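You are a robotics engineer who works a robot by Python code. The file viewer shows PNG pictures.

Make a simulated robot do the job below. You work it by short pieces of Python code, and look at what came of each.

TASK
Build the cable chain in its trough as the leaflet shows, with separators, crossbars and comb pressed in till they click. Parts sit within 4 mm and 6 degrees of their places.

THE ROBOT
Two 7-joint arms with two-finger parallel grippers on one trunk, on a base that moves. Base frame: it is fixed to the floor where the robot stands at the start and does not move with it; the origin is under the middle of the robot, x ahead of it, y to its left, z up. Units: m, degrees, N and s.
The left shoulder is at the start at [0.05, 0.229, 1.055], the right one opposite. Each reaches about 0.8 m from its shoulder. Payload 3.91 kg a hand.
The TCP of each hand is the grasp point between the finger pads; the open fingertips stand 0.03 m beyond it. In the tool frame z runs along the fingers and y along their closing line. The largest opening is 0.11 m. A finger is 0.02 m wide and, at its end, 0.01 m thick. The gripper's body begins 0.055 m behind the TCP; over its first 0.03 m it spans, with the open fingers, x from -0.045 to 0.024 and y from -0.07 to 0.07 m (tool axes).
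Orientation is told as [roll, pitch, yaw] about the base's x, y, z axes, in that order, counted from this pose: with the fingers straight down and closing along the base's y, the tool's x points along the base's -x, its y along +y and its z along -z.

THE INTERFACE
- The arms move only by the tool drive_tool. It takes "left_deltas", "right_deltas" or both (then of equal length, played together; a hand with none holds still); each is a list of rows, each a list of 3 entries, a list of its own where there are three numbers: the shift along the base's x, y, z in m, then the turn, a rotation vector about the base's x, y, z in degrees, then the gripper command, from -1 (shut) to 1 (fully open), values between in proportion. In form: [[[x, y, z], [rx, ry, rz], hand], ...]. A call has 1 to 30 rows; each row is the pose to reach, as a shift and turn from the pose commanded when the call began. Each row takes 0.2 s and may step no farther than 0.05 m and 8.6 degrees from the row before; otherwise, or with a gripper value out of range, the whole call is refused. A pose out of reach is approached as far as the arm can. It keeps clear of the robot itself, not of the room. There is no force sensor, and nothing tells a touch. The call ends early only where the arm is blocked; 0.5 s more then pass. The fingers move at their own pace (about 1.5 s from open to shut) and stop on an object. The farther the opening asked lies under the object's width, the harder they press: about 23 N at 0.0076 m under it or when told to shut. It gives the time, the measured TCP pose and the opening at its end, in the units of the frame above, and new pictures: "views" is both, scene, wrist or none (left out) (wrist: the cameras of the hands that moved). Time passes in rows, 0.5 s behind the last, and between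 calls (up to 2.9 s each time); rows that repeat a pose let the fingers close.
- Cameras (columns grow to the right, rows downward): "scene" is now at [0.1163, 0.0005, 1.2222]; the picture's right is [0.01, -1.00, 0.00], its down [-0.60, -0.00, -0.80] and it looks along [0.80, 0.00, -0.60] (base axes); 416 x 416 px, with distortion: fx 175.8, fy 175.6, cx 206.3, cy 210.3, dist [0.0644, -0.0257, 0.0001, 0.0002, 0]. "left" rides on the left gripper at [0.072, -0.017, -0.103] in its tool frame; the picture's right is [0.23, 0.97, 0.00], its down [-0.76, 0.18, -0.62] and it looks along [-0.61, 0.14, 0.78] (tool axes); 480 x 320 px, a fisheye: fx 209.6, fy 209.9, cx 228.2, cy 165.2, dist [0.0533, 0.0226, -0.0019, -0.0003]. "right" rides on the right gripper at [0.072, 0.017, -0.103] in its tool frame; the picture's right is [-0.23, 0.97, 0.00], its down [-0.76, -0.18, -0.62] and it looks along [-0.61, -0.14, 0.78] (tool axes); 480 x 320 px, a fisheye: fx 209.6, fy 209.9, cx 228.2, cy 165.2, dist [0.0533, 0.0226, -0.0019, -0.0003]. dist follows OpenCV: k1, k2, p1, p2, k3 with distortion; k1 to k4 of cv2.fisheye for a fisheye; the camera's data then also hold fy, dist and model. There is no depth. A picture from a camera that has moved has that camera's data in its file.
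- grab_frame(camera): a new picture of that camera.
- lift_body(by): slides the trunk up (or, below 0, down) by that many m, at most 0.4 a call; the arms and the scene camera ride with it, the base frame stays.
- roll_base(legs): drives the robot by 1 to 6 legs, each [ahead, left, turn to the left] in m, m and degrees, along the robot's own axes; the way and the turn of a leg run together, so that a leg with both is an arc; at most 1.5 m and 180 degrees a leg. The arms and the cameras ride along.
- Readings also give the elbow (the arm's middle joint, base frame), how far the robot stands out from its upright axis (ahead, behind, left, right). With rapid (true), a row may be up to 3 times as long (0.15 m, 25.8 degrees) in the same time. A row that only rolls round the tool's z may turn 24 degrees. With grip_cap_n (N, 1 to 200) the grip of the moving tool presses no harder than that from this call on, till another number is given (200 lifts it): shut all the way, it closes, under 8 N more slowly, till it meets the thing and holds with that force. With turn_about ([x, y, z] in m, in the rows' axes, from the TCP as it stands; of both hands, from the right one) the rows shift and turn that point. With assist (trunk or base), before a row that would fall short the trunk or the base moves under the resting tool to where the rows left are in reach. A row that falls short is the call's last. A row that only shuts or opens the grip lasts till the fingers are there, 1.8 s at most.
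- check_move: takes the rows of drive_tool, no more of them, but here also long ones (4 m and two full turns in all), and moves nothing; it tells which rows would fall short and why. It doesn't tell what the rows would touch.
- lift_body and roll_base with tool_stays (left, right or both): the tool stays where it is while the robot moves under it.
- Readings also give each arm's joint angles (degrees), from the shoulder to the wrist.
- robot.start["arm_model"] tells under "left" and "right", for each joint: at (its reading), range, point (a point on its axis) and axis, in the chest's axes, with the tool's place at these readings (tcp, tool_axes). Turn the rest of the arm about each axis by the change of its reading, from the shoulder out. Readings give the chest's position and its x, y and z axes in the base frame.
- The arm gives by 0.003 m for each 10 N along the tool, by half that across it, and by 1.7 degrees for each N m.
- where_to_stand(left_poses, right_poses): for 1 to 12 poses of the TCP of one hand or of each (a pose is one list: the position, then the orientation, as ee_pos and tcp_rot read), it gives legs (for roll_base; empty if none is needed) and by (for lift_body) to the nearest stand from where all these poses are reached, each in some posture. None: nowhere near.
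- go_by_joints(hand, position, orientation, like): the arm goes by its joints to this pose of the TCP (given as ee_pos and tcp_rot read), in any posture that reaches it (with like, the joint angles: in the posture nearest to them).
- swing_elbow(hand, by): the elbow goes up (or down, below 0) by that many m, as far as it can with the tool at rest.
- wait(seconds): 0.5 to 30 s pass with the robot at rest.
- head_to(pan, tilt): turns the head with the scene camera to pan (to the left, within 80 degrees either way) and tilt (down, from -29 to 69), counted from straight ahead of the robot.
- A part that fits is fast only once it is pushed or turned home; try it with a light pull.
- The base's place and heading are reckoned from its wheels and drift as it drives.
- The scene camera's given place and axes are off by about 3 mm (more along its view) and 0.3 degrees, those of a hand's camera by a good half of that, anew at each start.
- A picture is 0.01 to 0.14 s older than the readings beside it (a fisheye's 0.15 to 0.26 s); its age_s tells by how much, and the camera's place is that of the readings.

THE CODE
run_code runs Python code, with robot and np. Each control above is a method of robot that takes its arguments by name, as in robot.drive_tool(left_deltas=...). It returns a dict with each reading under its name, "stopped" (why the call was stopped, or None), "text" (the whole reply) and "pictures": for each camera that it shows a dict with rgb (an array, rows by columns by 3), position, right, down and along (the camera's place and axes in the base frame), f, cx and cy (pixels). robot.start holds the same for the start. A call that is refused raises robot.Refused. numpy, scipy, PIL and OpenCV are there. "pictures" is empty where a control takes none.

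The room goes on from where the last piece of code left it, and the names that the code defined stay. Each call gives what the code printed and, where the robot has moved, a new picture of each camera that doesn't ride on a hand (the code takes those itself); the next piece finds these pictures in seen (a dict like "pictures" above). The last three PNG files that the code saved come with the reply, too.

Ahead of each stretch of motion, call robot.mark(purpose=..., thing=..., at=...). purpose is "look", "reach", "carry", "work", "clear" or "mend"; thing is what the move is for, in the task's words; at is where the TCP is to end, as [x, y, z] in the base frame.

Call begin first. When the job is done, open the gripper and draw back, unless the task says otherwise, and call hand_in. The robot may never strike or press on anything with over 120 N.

Request:
begin()

```text
The code runs in /workdir/runs/start0.
time: 0.0
left_ee_pos: [0.2656, 0.1117, 1.1119]
left_tcp_rot: [0.0, 0.0, 0.0]
left_gripper_width: 0.11
left_joint angles: [111.0, 31.5, -58.6, 118.2, -50.6, 115.2, -79.0]
left_elbow: [0.3011, 0.3727, 1.1625]
right_ee_pos: [0.2426, -0.4099, 1.049]
right_tcp_rot: [-0.1, 0.0, 0.1]
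right_gripper_width: 0.1098
right_joint angles: [52.5, 107.8, -19.7, 124.0, -60.5, 110.7, -151.5]
right_elbow: [-0.0098, -0.5266, 1.1223]
trunk travel left (down, up): [-0.275, 0.228]
robot x, y, heading: [-0.0021, -0.0003, -0.2]
stands out: [0.368, 0.295, 0.446, 0.595]
chest position: [0.0005, -0.001, 1.0553]
chest axes: [[1.0, 0.0, 0.0], [0.0, 1.0, 0.0], [0.0, 0.0, 1.0]]
head pan, tilt: [0.3, 37.0]
at 0 s; pictures: scene
```

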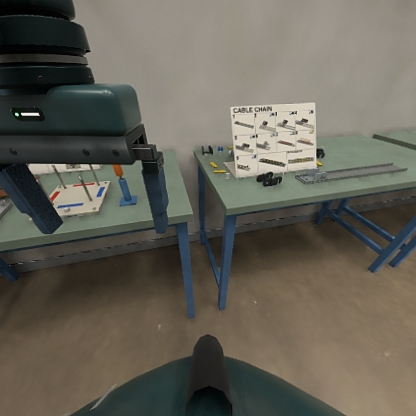

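```python
import numpy as np, cv2, json
from PIL import Image
print(robot.start.keys())
print(robot.start['text'])
print(robot.start['arm_model'])
p=robot.start['pictures']['scene']
print({k:v for k,v in p.items() if k!='rgb'})
im=Image.fromarray(p['rgb']).crop((180,80,416,240)).resize((236*5,160*5),Image.LANCZOS); im.save('a.png')
for c in ['left','right']:
    r=robot.grab_frame(camera=c)
    Image.fromarray(r['pictures'][c]['rgb']).resize((960,640),Image.LANCZOS).save(c+'.png')
    print({k:v for k,v in r['pictures'][c].items() if k!='rgb'})
```

```text
dict_keys(['stopped', 'text', 'time', 'left_ee_pos', 'left_tcp_rot', 'left_gripper_width', 'left_joint angles', 'left_elbow', 'right_ee_pos', 'right_tcp_rot', 'right_gripper_width', 'right_joint angles', 'right_elbow', 'trunk travel left (down, up)', 'robot x, y, heading', 'stands out', 'chest position', 'chest axes', 'head pan, tilt', 'pictures', 'arm_model'])
time: 0.0
left_ee_pos: [0.2656, 0.1117, 1.1119]
left_tcp_rot: [0.0, 0.0, 0.0]
left_gripper_width: 0.11
left_joint angles: [111.0, 31.5, -58.6, 118.2, -50.6, 115.2, -79.0]
left_elbow: [0.3011, 0.3727, 1.1625]
right_ee_pos: [0.2426, -0.4099, 1.049]
right_tcp_rot: [-0.1, 0.0, 0.1]
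right_gripper_width: 0.1098
right_joint angles: [52.5, 107.8, -19.7, 124.0, -60.5, 110.7, -151.5]
right_elbow: [-0.0098, -0.5266, 1.1223]
trunk travel left (down, up): [-0.275, 0.228]
robot x, y, heading: [-0.0021, -0.0003, -0.2]
stands out: [0.368, 0.295, 0.446, 0.595]
chest position: [0.0005, -0.001, 1.0553]
chest axes: [[1.0, 0.0, 0.0], [0.0, 1.0, 0.0], [0.0, 0.0, 1.0]]
head pan, tilt: [0.3, 37.0]
{'left': {'at': [110.97, 31.5, -58.6, 118.17, -50.63, 115.16, -78.95], 'range': [[-66.0, 170.0], [-23.0, 147.0], [-147.0, 147.0], [2.0, 144.0], [-164.0, 164.0], [-115.0, 115.0], [-172.0, 172.0]], 'point': [[0.05, 0.1646, 0.0], [0.05, 0.229, 0.0], [0.124, 0.2776, 0.0284], [0.3014, 0.3764, 0.1075], [0.301, 0.2935, 0.1598], [0.2657, 0.1123, 0.2466], [0.2657, 0.1123, 0.1916]], 'axis': [[0.0, -1.0, 0.0], [-0.3578, 0.0, 0.9338], [-0.7962, -0.5225, -0.3051], [0.5596, -0.4442, -0.6997], [0.1731, 0.8883, -0.4255], [0.9815, -0.1913, -0.0001], [0.0001, 0.0003, 1.0]], 'slides': [False, False, False, False, False, False, False], 'tcp': [0.2657, 0.1122, 0.0566], 'tool_axes': [[-1.0, -0.0003, 0.0001], [-0.0003, 1.0, -0.0003], [-0.0001, -0.0003, -1.0]]}, 'right': {'at': [52.52, 107.79, -19.71, 123.99, -60.48, 110.67, -151.5], 'range': [[-66.0, 170.0], [-23.0, 147.0], [-147.0, 147.0], [2.0, 144.0], [-164.0, 164.0], [-115.0, 115.0], [-172.0, 172.0]], 'point': [[0.05, -0.1646, 0.0], [0.05, -0.229, 0.0], [0.0275, -0.3176, 0.0173], [-0.0086, -0.5262, 0.0687], [0.0755, -0.5003, 0.1118], [0.2432, -0.4091, 0.1839], [0.2433, -0.4092, 0.1289]], 'axis': [[0.0, -1.0, 0.0], [-0.6086, 0.0, -0.7935], [-0.2424, -0.9522, 0.1859], [-0.506, 0.2876, 0.8132], [0.8218, 0.4469, 0.3534], [-0.4771, 0.8788, -0.0017], [0.0012, -0.0013, -1.0]], 'slides': [False, False, False, False, False, False, False], 'tcp': [0.2434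, -0.4094, -0.0061], 'tool_axes': [[-1.0, 0.0001, -0.0012], [0.0001, 1.0, -0.0013], [0.0012, -0.0013, -1.0]]}}
{'position': array([1.1630e-01, 5.0000e-04, 1.2222e+00]), 'right': array([ 0.006, -1.   ,  0.   ]), 'down': array([-0.6013, -0.0036, -0.799 ]), 'along': array([ 0.799 ,  0.0048, -0.6014]), 'f': 175.8, 'cx': 206.3, 'cy': 210.3, 'fy': 175.6, 'dist': array([ 0.0644, -0.0257,  0.0001,  0.0002,  0.    ]), 'model': 'radial', 'age_s': 0.038}
{'position': array([0.1939, 0.0923, 1.2144]), 'right': array([-2.292e-01,  9.734e-01, -1.000e-04]), 'down': array([0.7601, 0.179 , 0.6246]), 'along': array([ 0.608 ,  0.1431, -0.7809]), 'f': 209.6, 'cx': 228.2, 'cy': 165.2, 'fy': 209.9, 'dist': array([ 0.0533,  0.0226, -0.0019, -0.0003]), 'model': 'fisheye', 'age_s': 0.209}
{'position': array([ 0.1708, -0.3938,  1.1519]), 'right': array([ 2.288e-01,  9.734e-01, -1.000e-04]), 'down': array([ 0.761 , -0.1788,  0.6237]), 'along': array([ 0.6071, -0.1429, -0.7817]), 'f': 209.6, 'cx': 228.2, 'cy': 165.2, 'fy': 209.9, 'dist': array([ 0.0533,  0.0226, -0.0019, -0.0003]), 'model': 'fisheye', 'age_s': 0.219}
at 0 s; pictures: a.png, left.png, right.png
```

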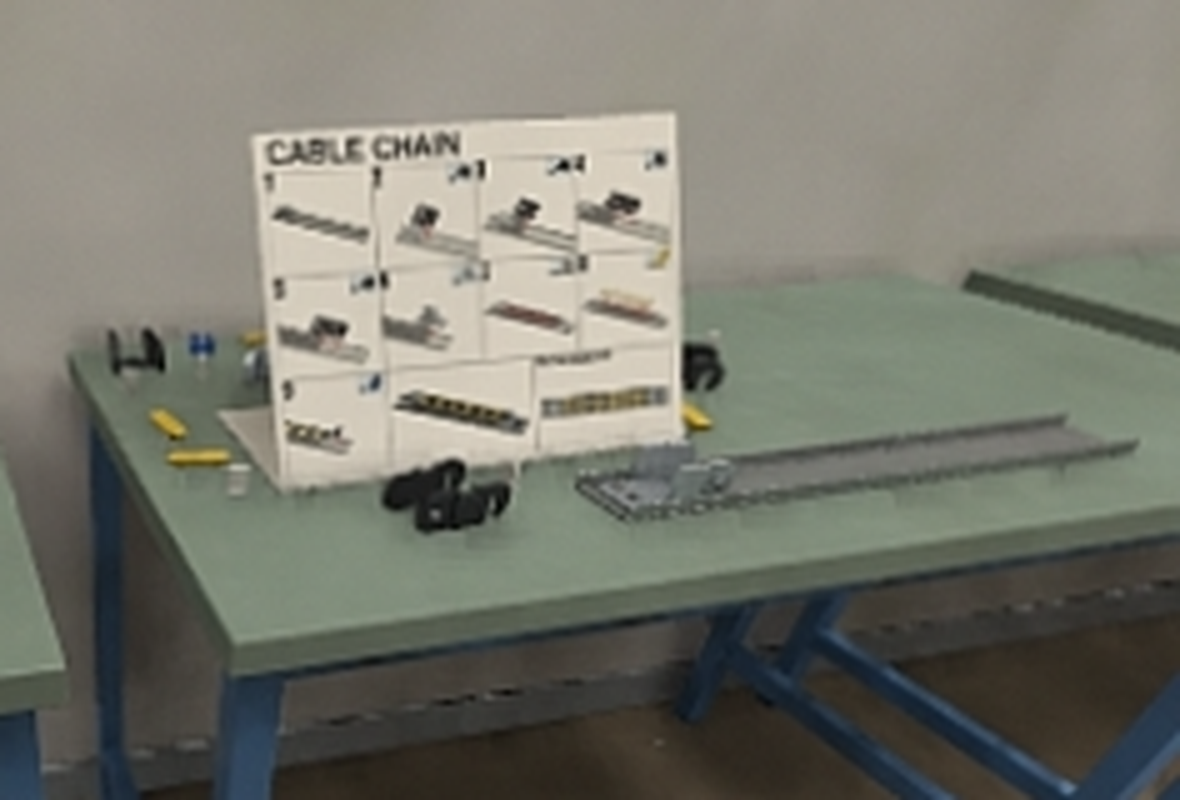

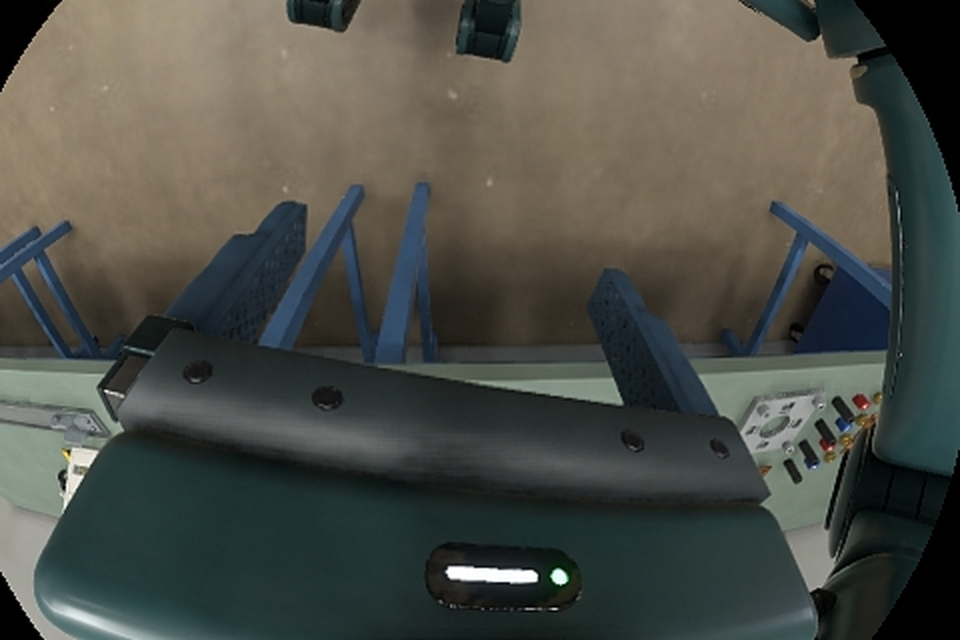

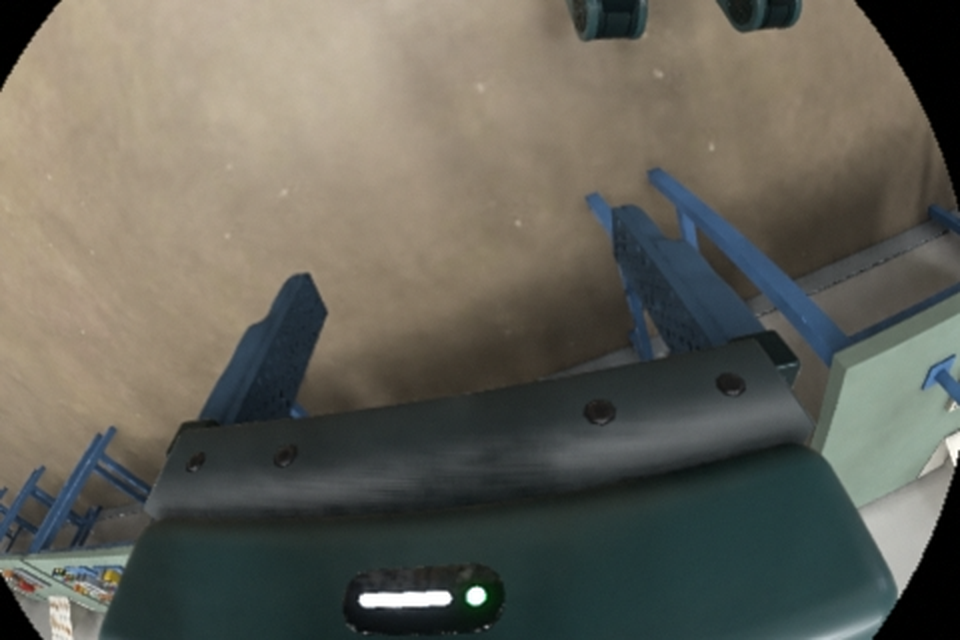

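```python
from scipy.spatial.transform import Rotation as Rot
np.set_printoptions(precision=4,suppress=True,linewidth=150)
def KD(p):
    return np.array([[p['f'],0,p['cx']],[0,p['fy'],p['cy']],[0,0,1.]]),np.array(p['dist'],float)
def Rc(p):
    M=np.array([p['right'],p['down'],p['along']]).T
    u,s,vt=np.linalg.svd(M); return u@vt
def ray(p,uv):
    K,D=KD(p); uv=np.array(uv,float).reshape(-1,1,2)
    if p['model']=='fisheye':
        x=(uv[:,0,0]-K[0,2])/K[0,0]; y=(uv[:,0,1]-K[1,2])/K[1,1]
        td=np.hypot(x,y)+1e-12; t=td.copy()
        for i in range(20):
            t=t-(t*(1+D[0]*t**2+D[1]*t**4+D[2]*t**6+D[3]*t**8)-td)/(1+3*D[0]*t**2+5*D[1]*t**4+7*D[2]*t**6+9*D[3]*t**8)
        d=np.c_[np.sin(t)*x/td,np.sin(t)*y/td,np.cos(t)]
    else:
        n=cv2.undistortPointsIter(uv,K,D,None,None,(3,50,1e-9)).reshape(-1,2); d=np.c_[n,np.ones(len(n))]
    d=d@Rc(p).T; return d/np.linalg.norm(d,axis=1)[:,None]
def onz(p,uv,z):
    d=ray(p,uv); o=np.array(p['position']); return o+d*((z-o[2])/d[:,2])[:,None]
def proj(p,P):
    K,D=KD(p); Q=(np.array(P,float).reshape(-1,3)-p['position'])@Rc(p)
    if p['model']=='fisheye':
        r=np.hypot(Q[:,0],Q[:,1])+1e-12; t=np.arctan2(r,Q[:,2]); td=t*(1+D[0]*t**2+D[1]*t**4+D[2]*t**6+D[3]*t**8)
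        return np.c_[K[0,0]*td*Q[:,0]/r+K[0,2],K[1,1]*td*Q[:,1]/r+K[1,2]]
    x=Q[:,0]/Q[:,2]; y=Q[:,1]/Q[:,2]; r2=x*x+y*y; k=1+D[0]*r2+D[1]*r2**2+D[4]*r2**3
    xd=x*k+2*D[2]*x*y+D[3]*(r2+2*x*x); yd=y*k+D[2]*(r2+2*y*y)+2*D[3]*x*y
    return np.c_[K[0,0]*xd+K[0,2],K[1,1]*yd+K[1,2]]
def tri(obs):
    A=np.zeros((3,3));b=np.zeros(3)
    for p,uv in obs:
        d=ray(p,uv)[0];M=np.eye(3)-np.outer(d,d);A+=M;b+=M@p['position']
    X=np.linalg.solve(A,b); return X,[np.round(proj(p,X)[0]-uv,1) for p,uv in obs]
S0=robot.start['pictures']['scene']
print(onz(S0,[[222,309],[192,319]],0))
for z in [0.7,0.75,0.8,0.85]:
    print(z,onz(S0,[[226,209],[415,181],[194,151],[360,135],[305,184],[407,169],[236,178],[317,168]],z))
```

```text
[[ 0.6643 -0.099   0.    ]
 [ 0.6045  0.0932  0.    ]]
0.7 [[ 0.8215 -0.0935  0.7   ]
 [ 1.1122 -1.2524  0.7   ]
 [ 1.6828  0.1187  0.7   ]
 [ 2.1456 -1.6121  0.7   ]
 [ 1.0777 -0.5887  0.7   ]
 [ 1.285  -1.3538  0.7   ]
 [ 1.161  -0.1864  0.7   ]
 [ 1.3096 -0.7699  0.7   ]]
0.75 [[ 0.754  -0.0845  0.75  ]
 [ 1.0168 -1.1324  0.75  ]
 [ 1.5328  0.1074  0.75  ]
 [ 1.9513 -1.4577  0.75  ]
 [ 0.9856 -0.5323  0.75  ]
 [ 1.1731 -1.2242  0.75  ]
 [ 1.061  -0.1685  0.75  ]
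 [ 1.1953 -0.6961  0.75  ]]
0.8 [[ 0.6865 -0.0755  0.8   ]
 [ 0.9215 -1.0124  0.8   ]
 [ 1.3828  0.0961  0.8   ]
 [ 1.757  -1.3033  0.8   ]
 [ 0.8936 -0.4759  0.8   ]
 [ 1.0612 -1.0945  0.8   ]
 [ 0.961  -0.1506  0.8   ]
 [ 1.081  -0.6223  0.8   ]]
0.85 [[ 0.6189 -0.0665  0.85  ]
 [ 0.8261 -0.8925  0.85  ]
 [ 1.2328  0.0848  0.85  ]
 [ 1.5627 -1.1489  0.85  ]
 [ 0.8015 -0.4194  0.85  ]
 [ 0.9493 -0.9648  0.85  ]
 [ 0.8609 -0.1327  0.85  ]
 [ 0.9668 -0.5486  0.85  ]]
at 0 s; pictures: none, as the robot has not moved
```

```python
def leg_to(cur,tgt):
    th=np.radians(cur[2]); d=np.array(tgt[:2])-np.array(cur[:2])
    loc=np.array([[np.cos(th),np.sin(th)],[-np.sin(th),np.cos(th)]])@d
    a=np.radians(tgt[2]-cur[2])
    if abs(a)>1e-6:
        V=np.array([[np.sin(a),-(1-np.cos(a))],[1-np.cos(a),np.sin(a)]])/a
        loc=np.linalg.solve(V,loc)
    return [float(loc[0]),float(loc[1]),float(tgt[2]-cur[2])]
def show(p,box=None,s=3,name='a.png',grid=None):
    im=Image.fromarray(p['rgb'])
    if box is None: box=(0,0,im.width,im.height)
    im=im.crop(box); im=im.resize((int(im.width*s),int(im.height*s)),Image.BICUBIC); im.save(name)
robot.mark(purpose='look',thing='leaflet and parts on the bench',at=[0.72,-0.86,1.05])
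r=robot.roll_base(legs=[leg_to(robot.start['robot x, y, heading'],[0.37,-0.53,14])])
print(r['text']); ST=r
S1=r['pictures']['scene']; show(S1,(60,40,416,280),4)
```

```text
time: 5.5
left_ee_pos: [0.6034, -0.353, 1.1114]
left_tcp_rot: [0.0, 0.0, 14.8]
left_gripper_width: 0.11
left_joint angles: [111.0, 31.5, -58.6, 118.2, -50.6, 115.2, -79.0]
left_elbow: [0.5738, -0.0853, 1.1618]
right_ee_pos: [0.7133, -0.8616, 1.0499]
right_tcp_rot: [-0.1, -0.1, 14.7]
right_gripper_width: 0.1098
right_joint angles: [52.5, 107.8, -19.7, 124.0, -60.5, 110.7, -151.5]
right_elbow: [0.5026, -1.0402, 1.1215]
trunk travel left (down, up): [-0.275, 0.228]
robot x, y, heading: [0.3727, -0.5284, 14.8]
stands out: [0.368, 0.295, 0.446, 0.595]
chest position: [0.3752, -0.5283, 1.0558]
chest axes: [[0.967, 0.2548, 0.0002], [-0.2548, 0.967, -0.0002], [-0.0002, 0.0001, 1.0]]
head pan, tilt: [0.3, 37.0]
at 6 s; pictures: scene, a.png
```

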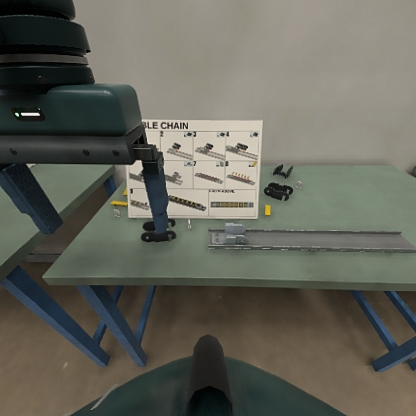

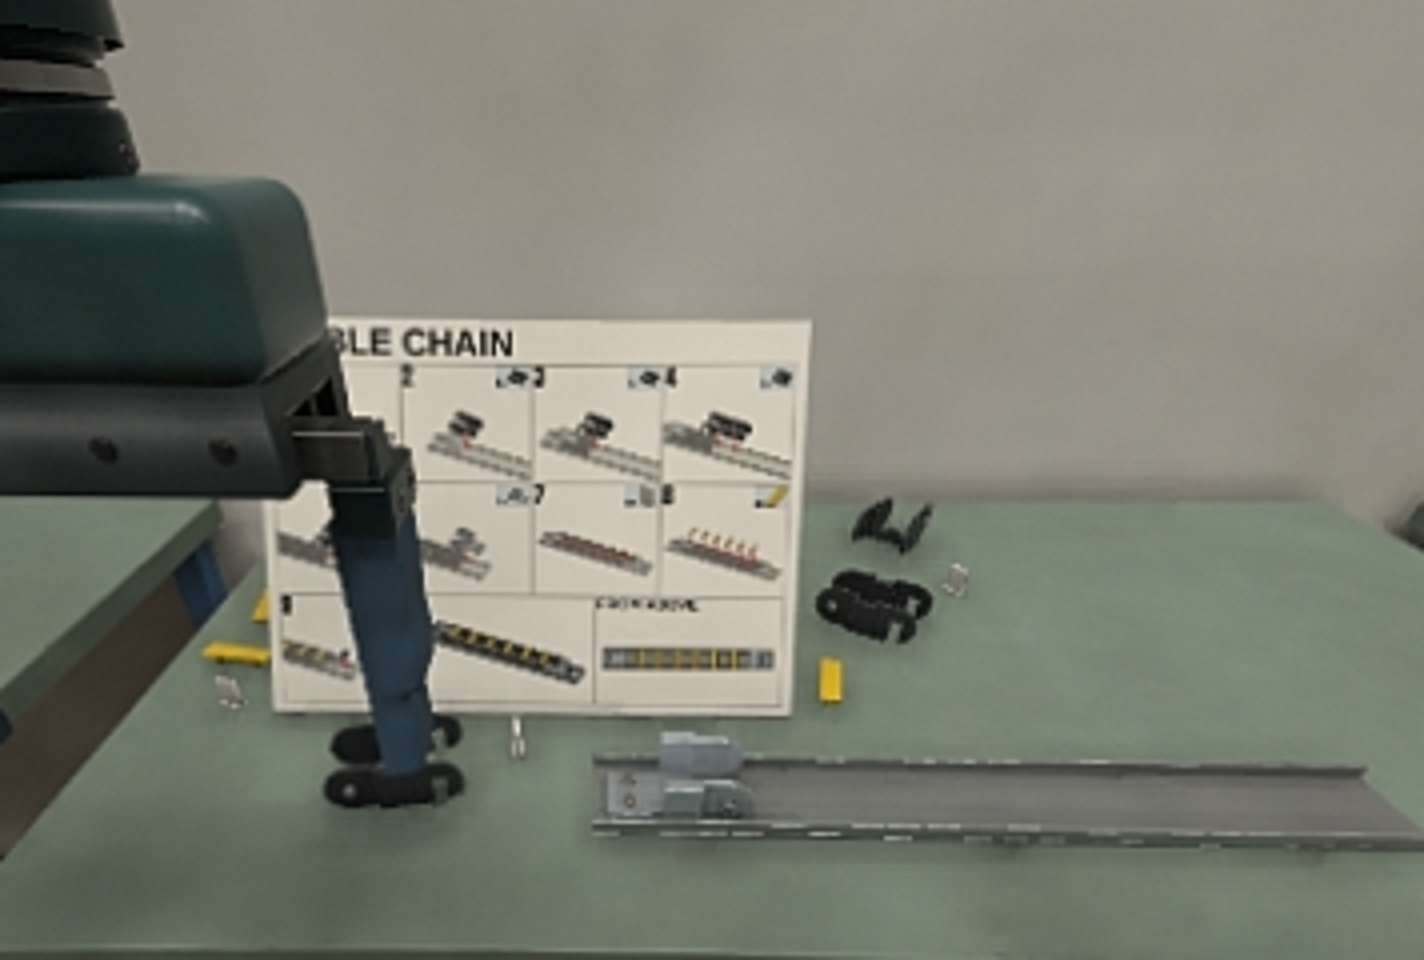

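```python
pts={'corner':([180+232/5,80+645/5],[42,279]),
'leafTR':([180+677/5,80+113/5],[60+811/4,40+320/4]),
'leafBR':([180+686/5,80+442/5],[60+791/4,40+714/4]),
'leafBL':([180+282/5,80+488/5],[60+274/4,40+711/4]),
'troughFR':([180+1063/5,80+416/5],[60+1364/4,40+768/4]),
'troughNL':([180+628/5,80+518/5],[60+594/4,40+833/4]),
'farR':([180+915/5,80+277/5],[60+1320/4,40+500/4])}
for k,(a,b) in pts.items():
    print(k,tri([(S0,np.array(a)-.5),(S1,np.array(b)-.5)]))
for c in ['left','right']:
    r=robot.grab_frame(camera=c); show(r['pictures'][c],None,2,c+'.png')
```

```text
corner (array([ 0.6228, -0.068 ,  0.846 ]), [array([0.4, 0.8]), array([-0.2, -1.3])])
leafTR (array([ 1.1117, -0.506 ,  1.1154]), [array([ 0., -0.]), array([-0.,  0.])])
leafBR (array([ 0.9625, -0.5435,  0.8532]), [array([-0.1, -0.1]), array([0.1, 0.2])])
leafBL (array([ 0.8579, -0.1319,  0.8543]), [array([0.1, 0.3]), array([-0.1, -0.5])])
troughFR (array([ 1.0073, -0.9384,  0.8565]), [array([0.4, 0.3]), array([-0.7, -0.7])])
troughNL (array([ 0.7997, -0.4186,  0.8538]), [array([0.2, 0.3]), array([-0.2, -0.6])])
farR (array([ 1.5357, -1.1419,  0.8616]), [array([-0.1, -0.6]), array([0.1, 0.9])])
at 6 s; pictures: left.png, right.png
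```

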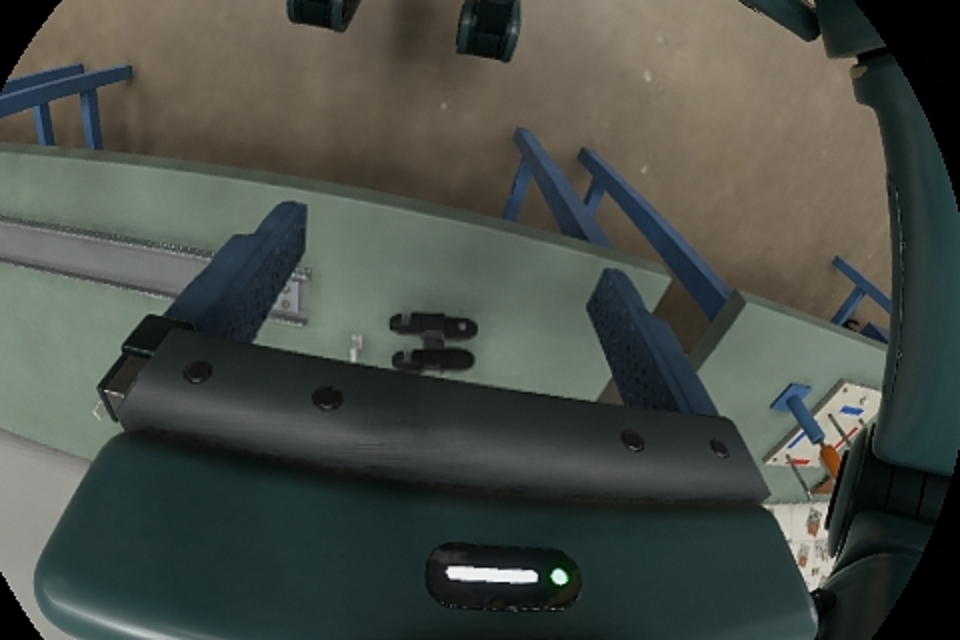

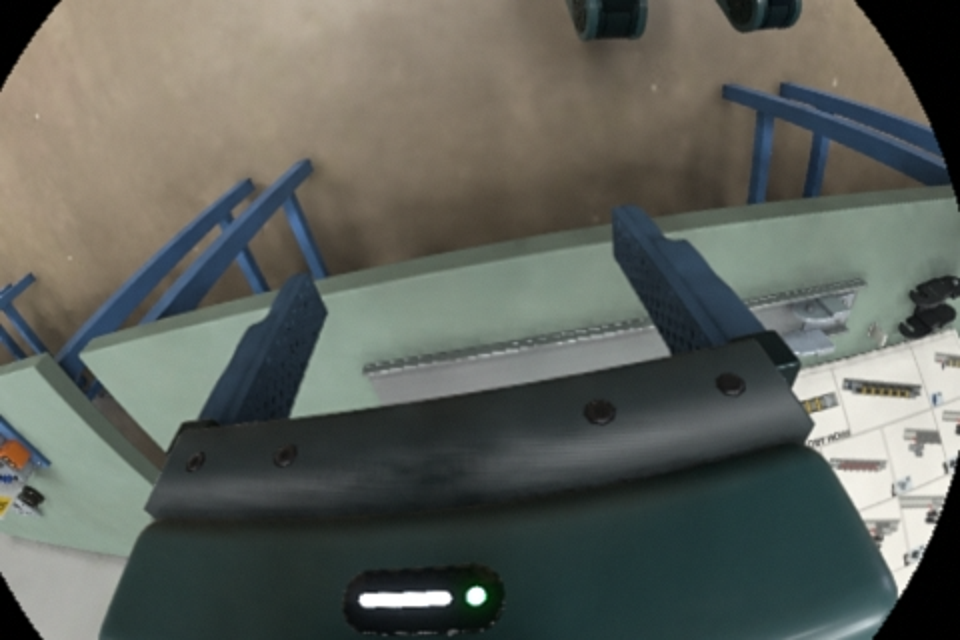

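```python
TH=14.3
RB=Rot.from_euler('z',TH,degrees=True).as_matrix(); TB=np.zeros(3)   # bench -> base
def B(p): return np.array(p,float)@RB.T+TB
def Bi(p): return (np.array(p,float)-TB)@RB
R0=np.diag([-1.,1,-1])
def Rrpy(rpy): return Rot.from_euler('xyz',rpy,degrees=True).as_matrix()@R0
def rpy_of(R): return Rot.from_matrix(R@R0).as_euler('xyz',degrees=True)
def rx(a): return Rot.from_euler('x',a,degrees=True).as_matrix()
def ry(a): return Rot.from_euler('y',a,degrees=True).as_matrix()
def rz(a): return Rot.from_euler('z',a,degrees=True).as_matrix()
CMD={}; GR={'left':1.,'right':1.}
def sync(r,hands=('left','right')):
    for h in hands: CMD[h]=(np.array(r[h+'_ee_pos']),Rrpy(r[h+'_tcp_rot']))
sync(ST)
def meas(h,r=None):
    r=r or ST; return Bi(r[h+'_ee_pos']), RB.T@Rrpy(r[h+'_tcp_rot'])
def cmdB(h): return Bi(CMD[h][0]),RB.T@CMD[h][1]
def plan(h,wps,v=0.04,w=7.5,rnd=0.03,ease=True):
    """wps: list of (pos bench, R bench or None, grip or None); gives list of (p,R,g) in the bench frame"""
    p0,Ra=cmdB(h); P=[p0];RR=[Ra];G=[GR[h]]
    for wp in wps:
        P.append(np.array(wp[0],float) if wp[0] is not None else P[-1]); RR.append(wp[1] if len(wp)>1 and wp[1] is not None else RR[-1]); G.append(wp[2] if len(wp)>2 and wp[2] is not None else G[-1])
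    T=[0]
    for i in range(1,len(P)):
        a=np.degrees(Rot.from_matrix(RR[i]@RR[i-1].T).magnitude())
        T.append(T[-1]+max(np.linalg.norm(P[i]-P[i-1])/v,a/w,1e-3))
    from scipy.spatial.transform import Slerp
    sl=Slerp(T,Rot.from_matrix(np.array(RR))); P=np.array(P); L=T[-1]
    def pos(t): return np.array([np.interp(t,T,P[:,k]) for k in range(3)])
    if ease and L>1.5:
        n=int(np.ceil(L+1.5)); u=(np.arange(n)+.5); sp=np.minimum(1,np.minimum(u,n-u)/1.5); ts=np.cumsum(sp); ts=ts/ts[-1]*L
    else:
        n=max(1,int(np.ceil(L-1e-6))); ts=np.arange(1,n+1)/n*L
    out=[]
    for t in ts:
        t=min(t,L); hw=min(rnd/v,t,L-t)
        p=np.mean([pos(t+x*hw) for x in np.linspace(-1,1,7)],axis=0)
        out.append((p,sl([t])[0].as_matrix(),float(np.interp(t,T,G))))
    return out
def torows(h,seq):
    p0,Ra=CMD[h]
    return [[(B(p)-p0).tolist(),Rot.from_matrix(RB@R@Ra.T).as_rotvec(degrees=True).tolist(),float(np.clip(g,-1,1))] for p,R,g in seq]
LOG=[]
def run(left=None,right=None,views='wrist',quiet=False,**kw):
    global ST
    seqs={h:list(s) for h,s in (('left',left),('right',right)) if s}
    n=max(len(s) for s in seqs.values())
    for s in seqs.values(): s+= [s[-1]]*(n-len(s))
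    for i in range(0,n,30):
        a={h+'_deltas':torows(h,s[i:i+30]) for h,s in seqs.items()}
        vv=views if i+30>=n else 'none'
        r=robot.drive_tool(views=vv,**a,**kw); ST=r; LOG.append(r)
        for h,s in seqs.items():
            p,R,g=s[i:i+30][-1]; CMD[h]=(B(p),RB@R); GR[h]=g
        if r['stopped']:
            print('STOPPED',r['text']); sync(r,seqs.keys()); break
    if not quiet:
        for h in seqs: rep(h)
    return r
def rep(h):
    p,R=meas(h); pc,Rc_=cmdB(h)
    print(h,'t',ST['time'],'pos',p,'rpy',rpy_of(R).round(1),'err mm',((p-pc)*1000).round(1),'rot err',Rot.from_matrix(R@Rc_.T).as_rotvec(degrees=True).round(1),'w',ST[h+'_gripper_width'],'q',ST[h+'_joint angles'],'elb',Bi(ST[h+'_elbow']).round(3))
def chk(h,seq):
    idx=np.unique(np.linspace(0,len(seq)-1,min(30,len(seq))).round().astype(int))
    r=robot.check_move(**{h+'_deltas':torows(h,[seq[i] for i in idx])}); print(r['text']); return r
def mark(purpose,thing,p): robot.mark(purpose=purpose,thing=thing,at=[float(x) for x in B(p)])
def snap(c):
    p=dict(robot.grab_frame(camera=c)['pictures'][c]); return toB(p)
def toB(p):
    p=dict(p); p['position']=Bi(p['position'])
    for k in ('right','down','along'): p[k]=RB.T@np.array(p[k])
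    return p
print(meas('left'),meas('right'))
s0=toB(S0); s1=toB(S1)
print('S0',onz(s0,[[180+135/5,80+355/5],[180+202/5,80+350/5],[180+252/5,80+340/5],[180+257/5,80+368/5],[180+168/5,80+425/5],[180+198/5,80+458/5],[180+238/5,80+482/5]],0.86))
print('S1',onz(s1,[[60+890/4,40+530/4],[60+875/4,40+610/4],[60+957/4,40+582/4],[60+830/4,40+680/4],[60+395/4,40+770/4],[60+517/4,40+740/4],[60+228/4,40+695/4]],0.86))
seq=plan('left',[([0.80,-0.535,1.075],ry(-42)@R0,1)])
chk('left',seq)
```

```text
(array([ 0.4975, -0.4911,  1.1114]), array([[-1.    , -0.0087,  0.    ],
       [-0.0087,  1.    ,  0.    ],
       [ 0.    ,  0.    , -1.    ]])) (array([ 0.4784, -1.0111,  1.0499]), array([[-1.    , -0.007 ,  0.0018],
       [-0.007 ,  1.    , -0.0017],
       [-0.0017, -0.0017, -1.    ]]))
S0 [[ 1.167  -0.2946  0.86  ]
 [ 1.1643 -0.3798  0.86  ]
 [ 1.1848 -0.453   0.86  ]
 [ 1.0866 -0.4234  0.86  ]
 [ 0.9499 -0.2752  0.86  ]
 [ 0.8659 -0.2815  0.86  ]
 [ 0.8076 -0.3016  0.86  ]]
S1 [[ 1.132  -0.9515  0.86  ]
 [ 0.9503 -0.8785  0.86  ]
 [ 1.0066 -0.9786  0.86  ]
 [ 0.8349 -0.8053  0.86  ]
 [ 0.7203 -0.4594  0.86  ]
 [ 0.7541 -0.5453  0.86  ]
 [ 0.8071 -0.3029  0.86  ]]
every row is in reach
at 6 s; pictures: scene
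```

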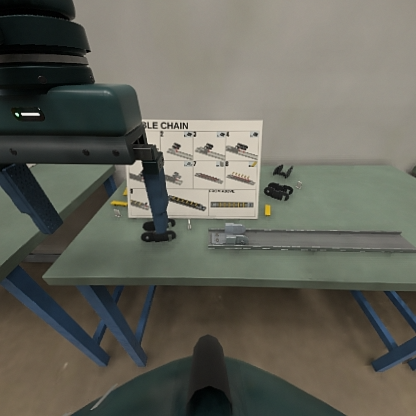

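```python
CAMT={'left':np.array([0.072,-0.017,-0.103]),'right':np.array([0.072,0.017,-0.103])}
def tcp_for_cam(h,c,R): return np.array(c)-R@CAMT[h]
R=ry(-48)@R0; p=tcp_for_cam('left',[0.715,-0.56,1.125],R); print(p)
mark('look','leaflet',p)
r=run(left=plan('left',[(p,R,1)]))
L1=snap('left')
def rectify(p,O,U,V,w,h,ppm,name,interp=cv2.INTER_CUBIC):
    xs=(np.arange(int(w*ppm))+.5)/ppm; ys=(np.arange(int(h*ppm))+.5)/ppm
    X,Y=np.meshgrid(xs,ys); P=np.array(O)+X.reshape(-1,1)*np.array(U)+Y.reshape(-1,1)*np.array(V)
    uv=proj(p,P).astype(np.float32).reshape(len(ys),len(xs),2)
    im=cv2.remap(p['rgb'],uv[...,0],uv[...,1],interp)
    if name: Image.fromarray(im).save(name)
    return im
LV=np.array([0.798-0.952,0,0.853-1.115]);LV/=np.linalg.norm(LV)
LO=np.array([0.952,-0.33,1.115])-0.01*LV
rectify(L1,LO,[0,-1,0],LV,0.45,0.33,3200,'a.png',cv2.INTER_LANCZOS4)
show(L1,None,2,'left.png')
```

```text
[ 0.8397 -0.543   1.1096]
left t 8.2 pos [ 0.8395 -0.543   1.1109] rpy [  0.5 -47.7  -0.2] err mm [-0.2  0.   1.3] rot err [0.3 0.3 0.2] w 0.11 q [115.7, 19.6, -92.8, 81.9, -109.4, 77.3, -115.5] elb [ 0.55  -0.287  1.184]
at 8 s; pictures: scene, a.png, left.png
```

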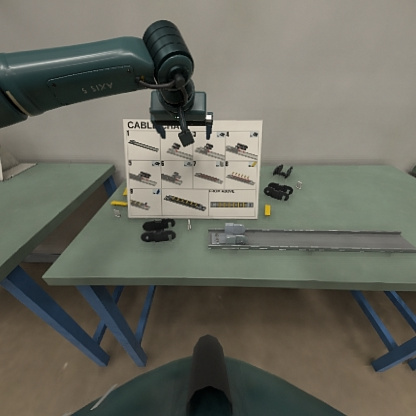

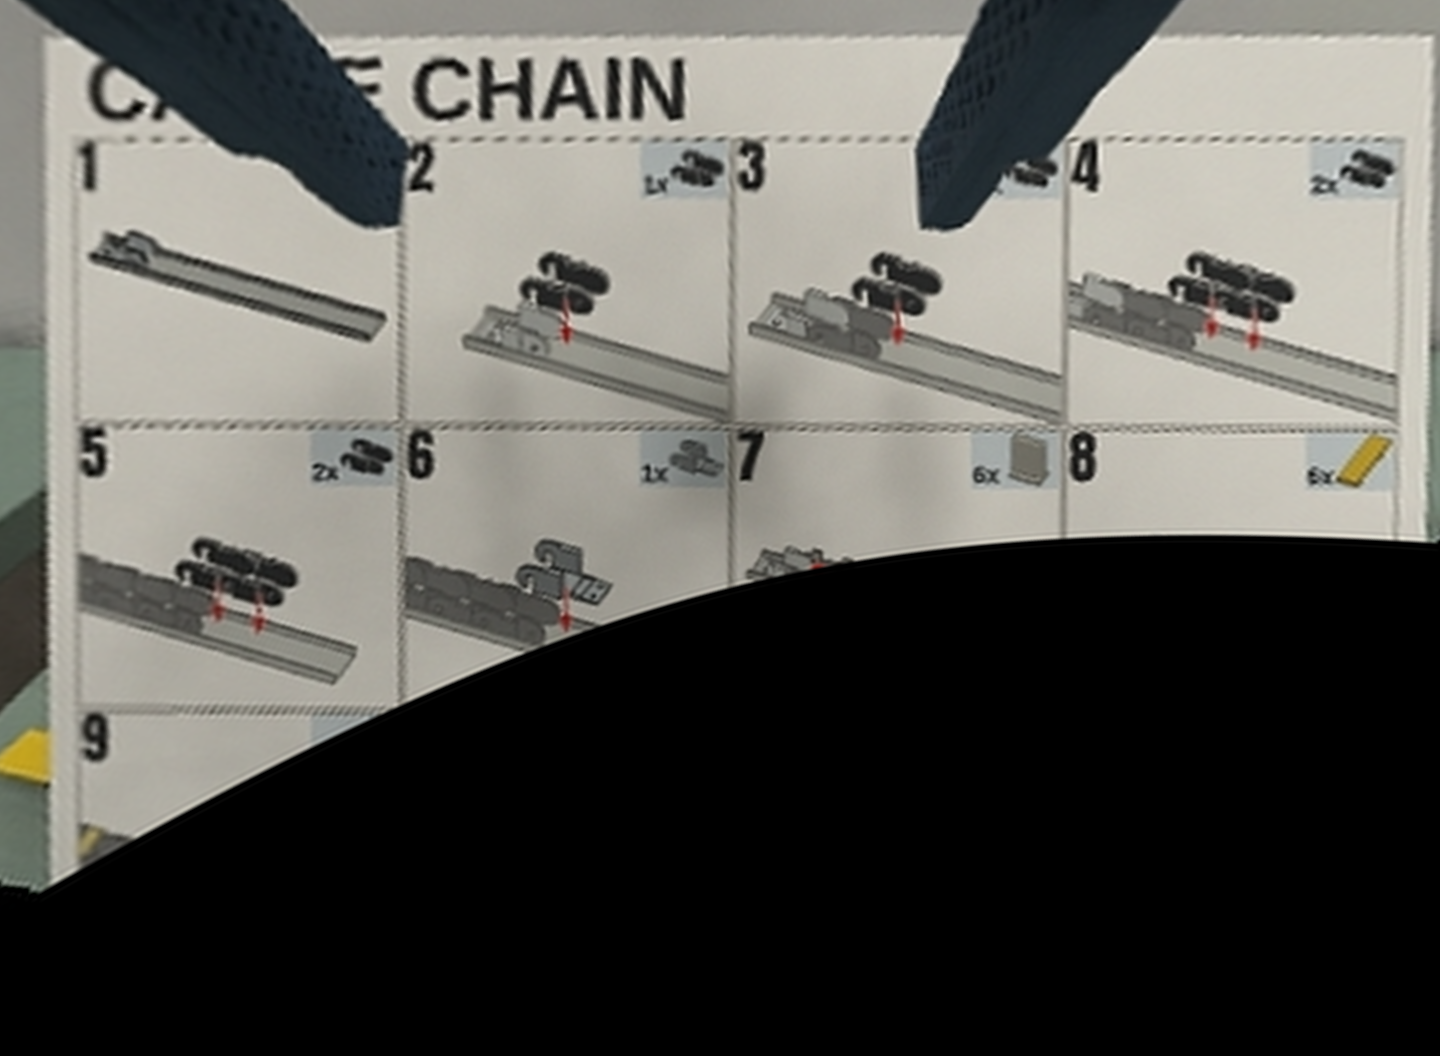

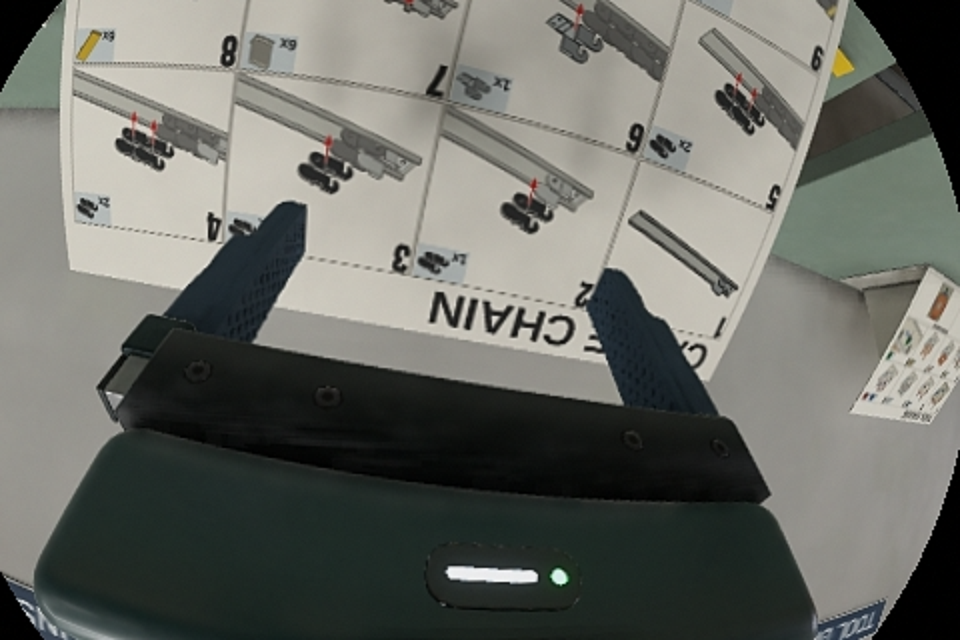

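```python
R=ry(-44)@R0; p=tcp_for_cam('left',[0.684,-0.635,1.012],R); print(p)
mark('look','leaflet, lower panels',p)
r=run(left=plan('left',[(p,R,1)]))
L2=snap('left')
rectify(L2,LO+0.12*LV,[0,-1,0],LV,0.45,0.21,3600,'a.png',cv2.INTER_LANCZOS4)
show(L2,None,2,'left.png')
```

```text
[ 0.8073 -0.618   0.9879]
left t 9.7 pos [ 0.8077 -0.6172  0.987 ] rpy [  0.3 -44.2  -0.3] err mm [ 0.3  0.8 -0.9] rot err [ 0.2 -0.2 -0.1] w 0.11 q [106.7, 10.9, -98.4, 87.6, -117.1, 76.2, -98.6] elb [ 0.576 -0.334  1.141]
at 10 s; pictures: scene, a.png, left.png
```

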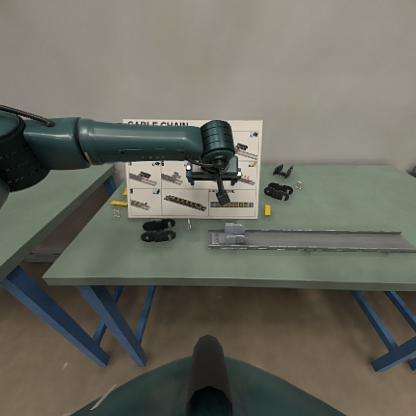

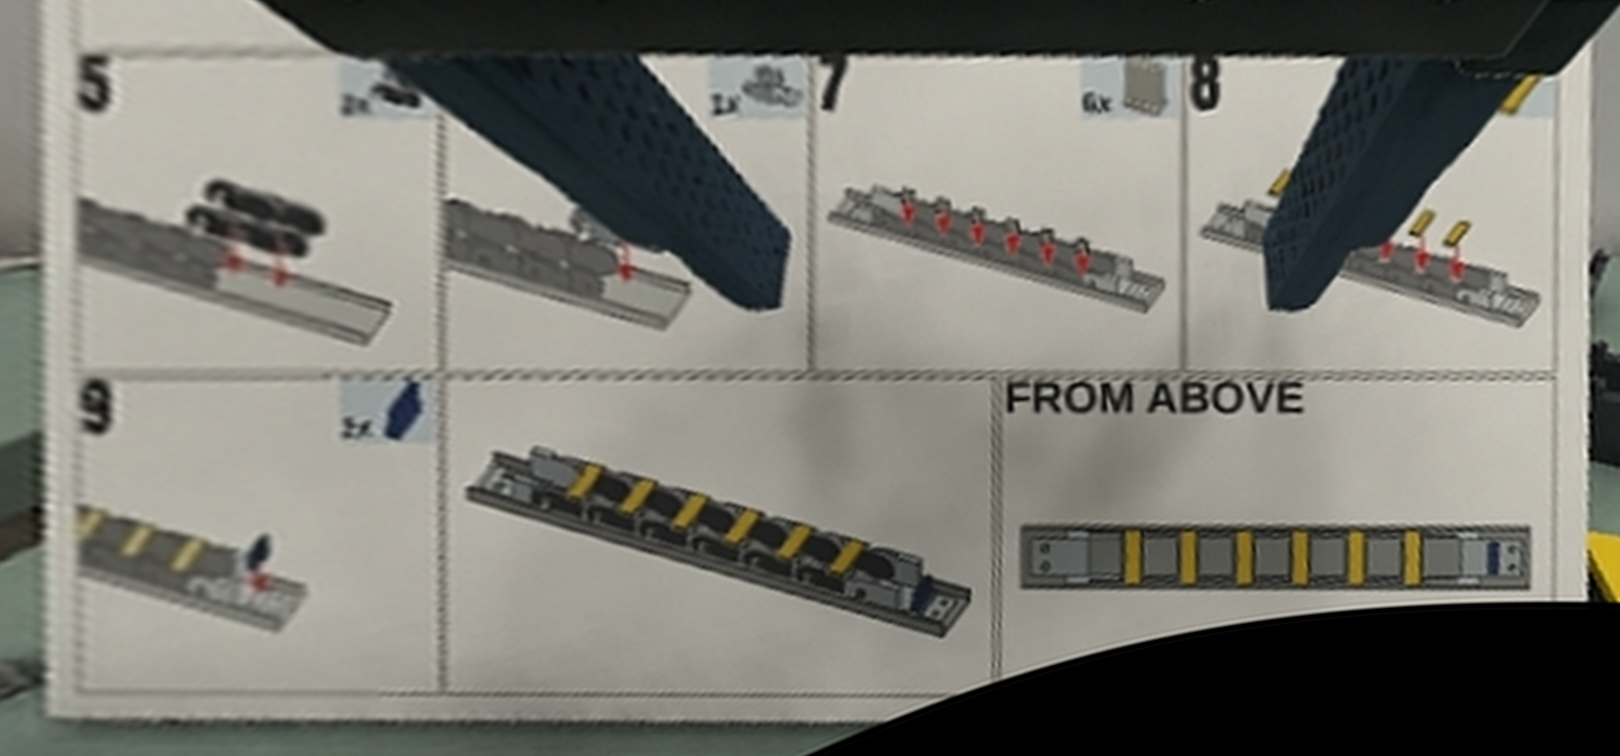

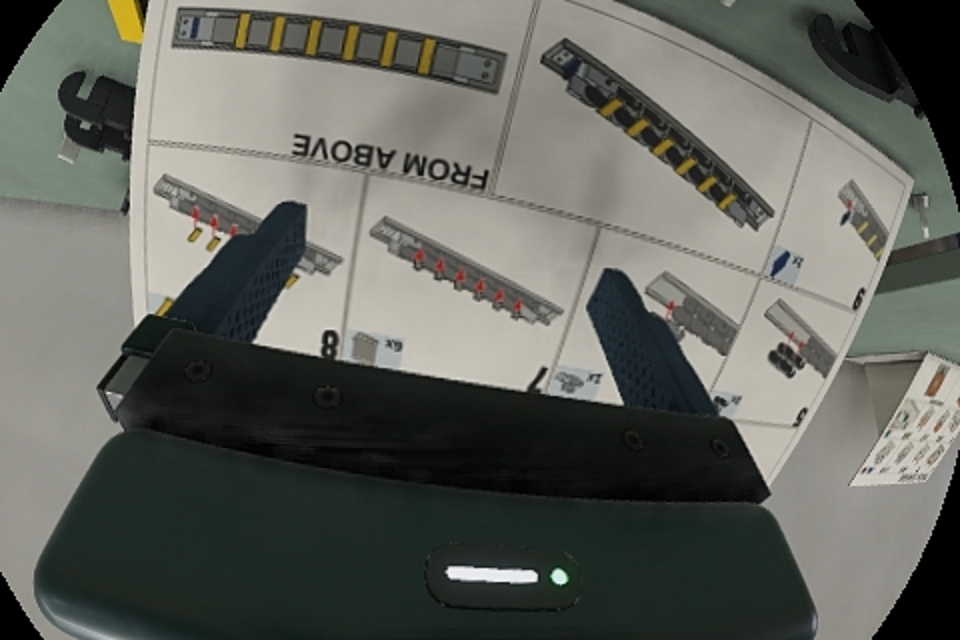

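```python
def Ry_(yaw,pitch=0,roll=0): return rz(yaw)@ry(pitch)@rx(roll)@R0
mark('reach','link 1',[0.72,-0.46,0.89])
seq=plan('left',[([0.765,-0.61,0.98],Ry_(22,-30),1),([0.70,-0.60,0.95],Ry_(90),1)])
chk('left',seq)
r=run(left=seq)
L3=snap('left')
show(L3,(60,0,420,220),4,'left.png')
def top(p,c,z,w=0.2,h=0.12,ppm=6000,name='a.png',gamma=1.0,ticks=0.01):
    """view from above, as the robot sees the bench: up = +n, right = -l"""
    O=np.array([c[0]+h/2,c[1]+w/2,z]); im=rectify(p,O,[0,-1,0],[-1,0,0],w,h,ppm,None,cv2.INTER_LANCZOS4)
    im=(255*(im/255.)**gamma).astype(np.uint8).copy()
    if ticks:
        for l in np.arange(np.ceil((O[1]-w)/ticks),np.floor(O[1]/ticks)+1)*ticks:
            x=int(round((O[1]-l)*ppm-.5)); cv2.line(im,(x,0),(x,10),(255,0,0),1); 
            if round(l/ticks)%2==0: cv2.putText(im,'%d'%round(l*1000),(x-20,24),0,0.45,(255,0,0),1)
        for n in np.arange(np.ceil((O[0]-h)/ticks),np.floor(O[0]/ticks)+1)*ticks:
            y=int(round((O[0]-n)*ppm-.5)); cv2.line(im,(0,y),(10,y),(255,0,0),1); cv2.putText(im,'%d'%round(n*1000),(12,y+5),0,0.45,(255,0,0),1)
    if name: Image.fromarray(im).save(name)
    return im
top(L3,[0.71,-0.58],0.855,0.26,0.14,5500)
```

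```text
every row is in reach
left t 13.1 pos [ 0.7004 -0.5989  0.9505] rpy [-0.2 -0.1 90.1] err mm [0.4 1.1 0.5] rot err [ 0.1 -0.2  0.1] w 0.11 q [97.7, 12.6, -84.7, 83.4, -83.5, 97.8, -18.8] elb [ 0.584 -0.326  1.102]
at 13 s; pictures: scene, left.png, a.png
```

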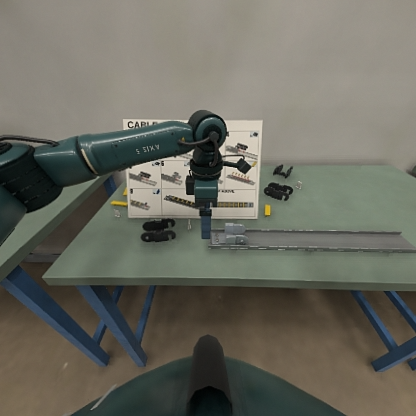

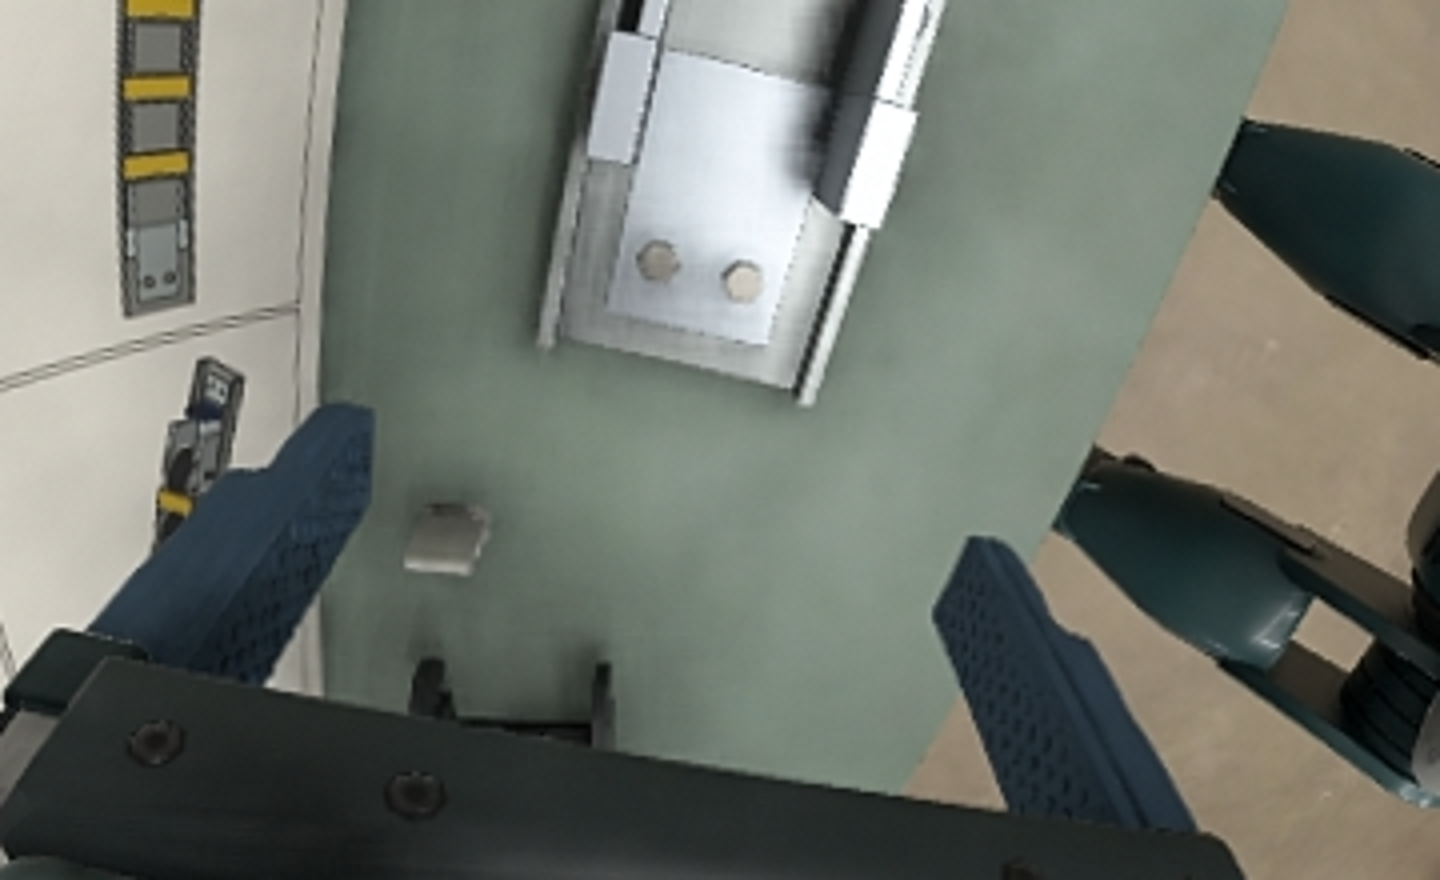

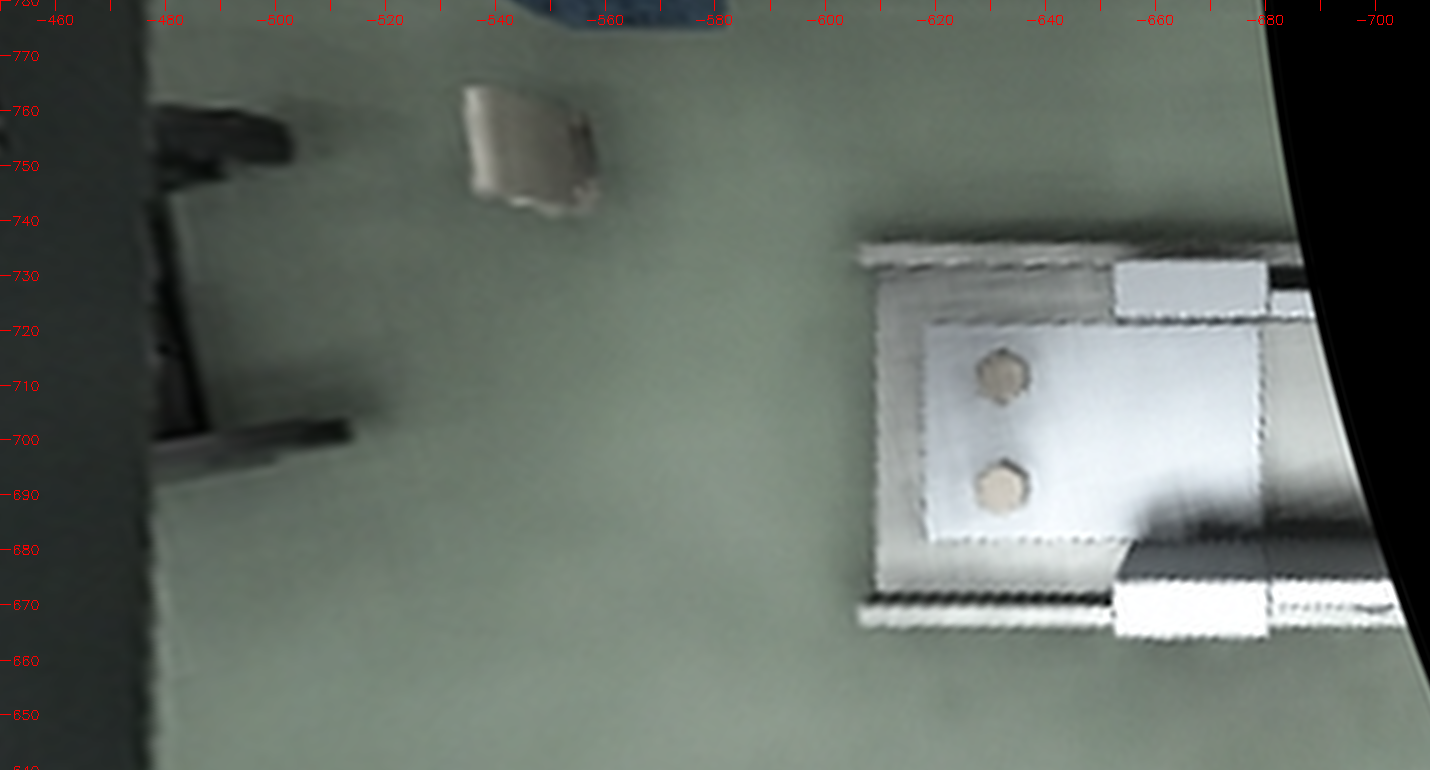

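```python
show(L3,None,2.5,'b.png')
r=run(left=plan('left',[([0.715,-0.455,0.94],Ry_(98),1)]))
L4=snap('left')
im=L4['rgb']; Image.fromarray((255*(im/255.)**0.55).astype(np.uint8)).crop((100,0,380,210)).resize((1400,1050),Image.LANCZOS).save('left.png')
top(L4,[0.725,-0.48],0.86,0.2,0.12,7000,gamma=0.55)
```

```text
left t 15.0 pos [ 0.7166 -0.4541  0.9404] rpy [-0.1  0.2 98. ] err mm [1.6 0.9 0.4] rot err [-0.2 -0.1  0. ] w 0.11 q [95.8, 35.1, -84.5, 93.4, -84.7, 98.4, -23.5] elb [ 0.544 -0.21   1.084]
at 15 s; pictures: scene, b.png, left.png, a.png
```

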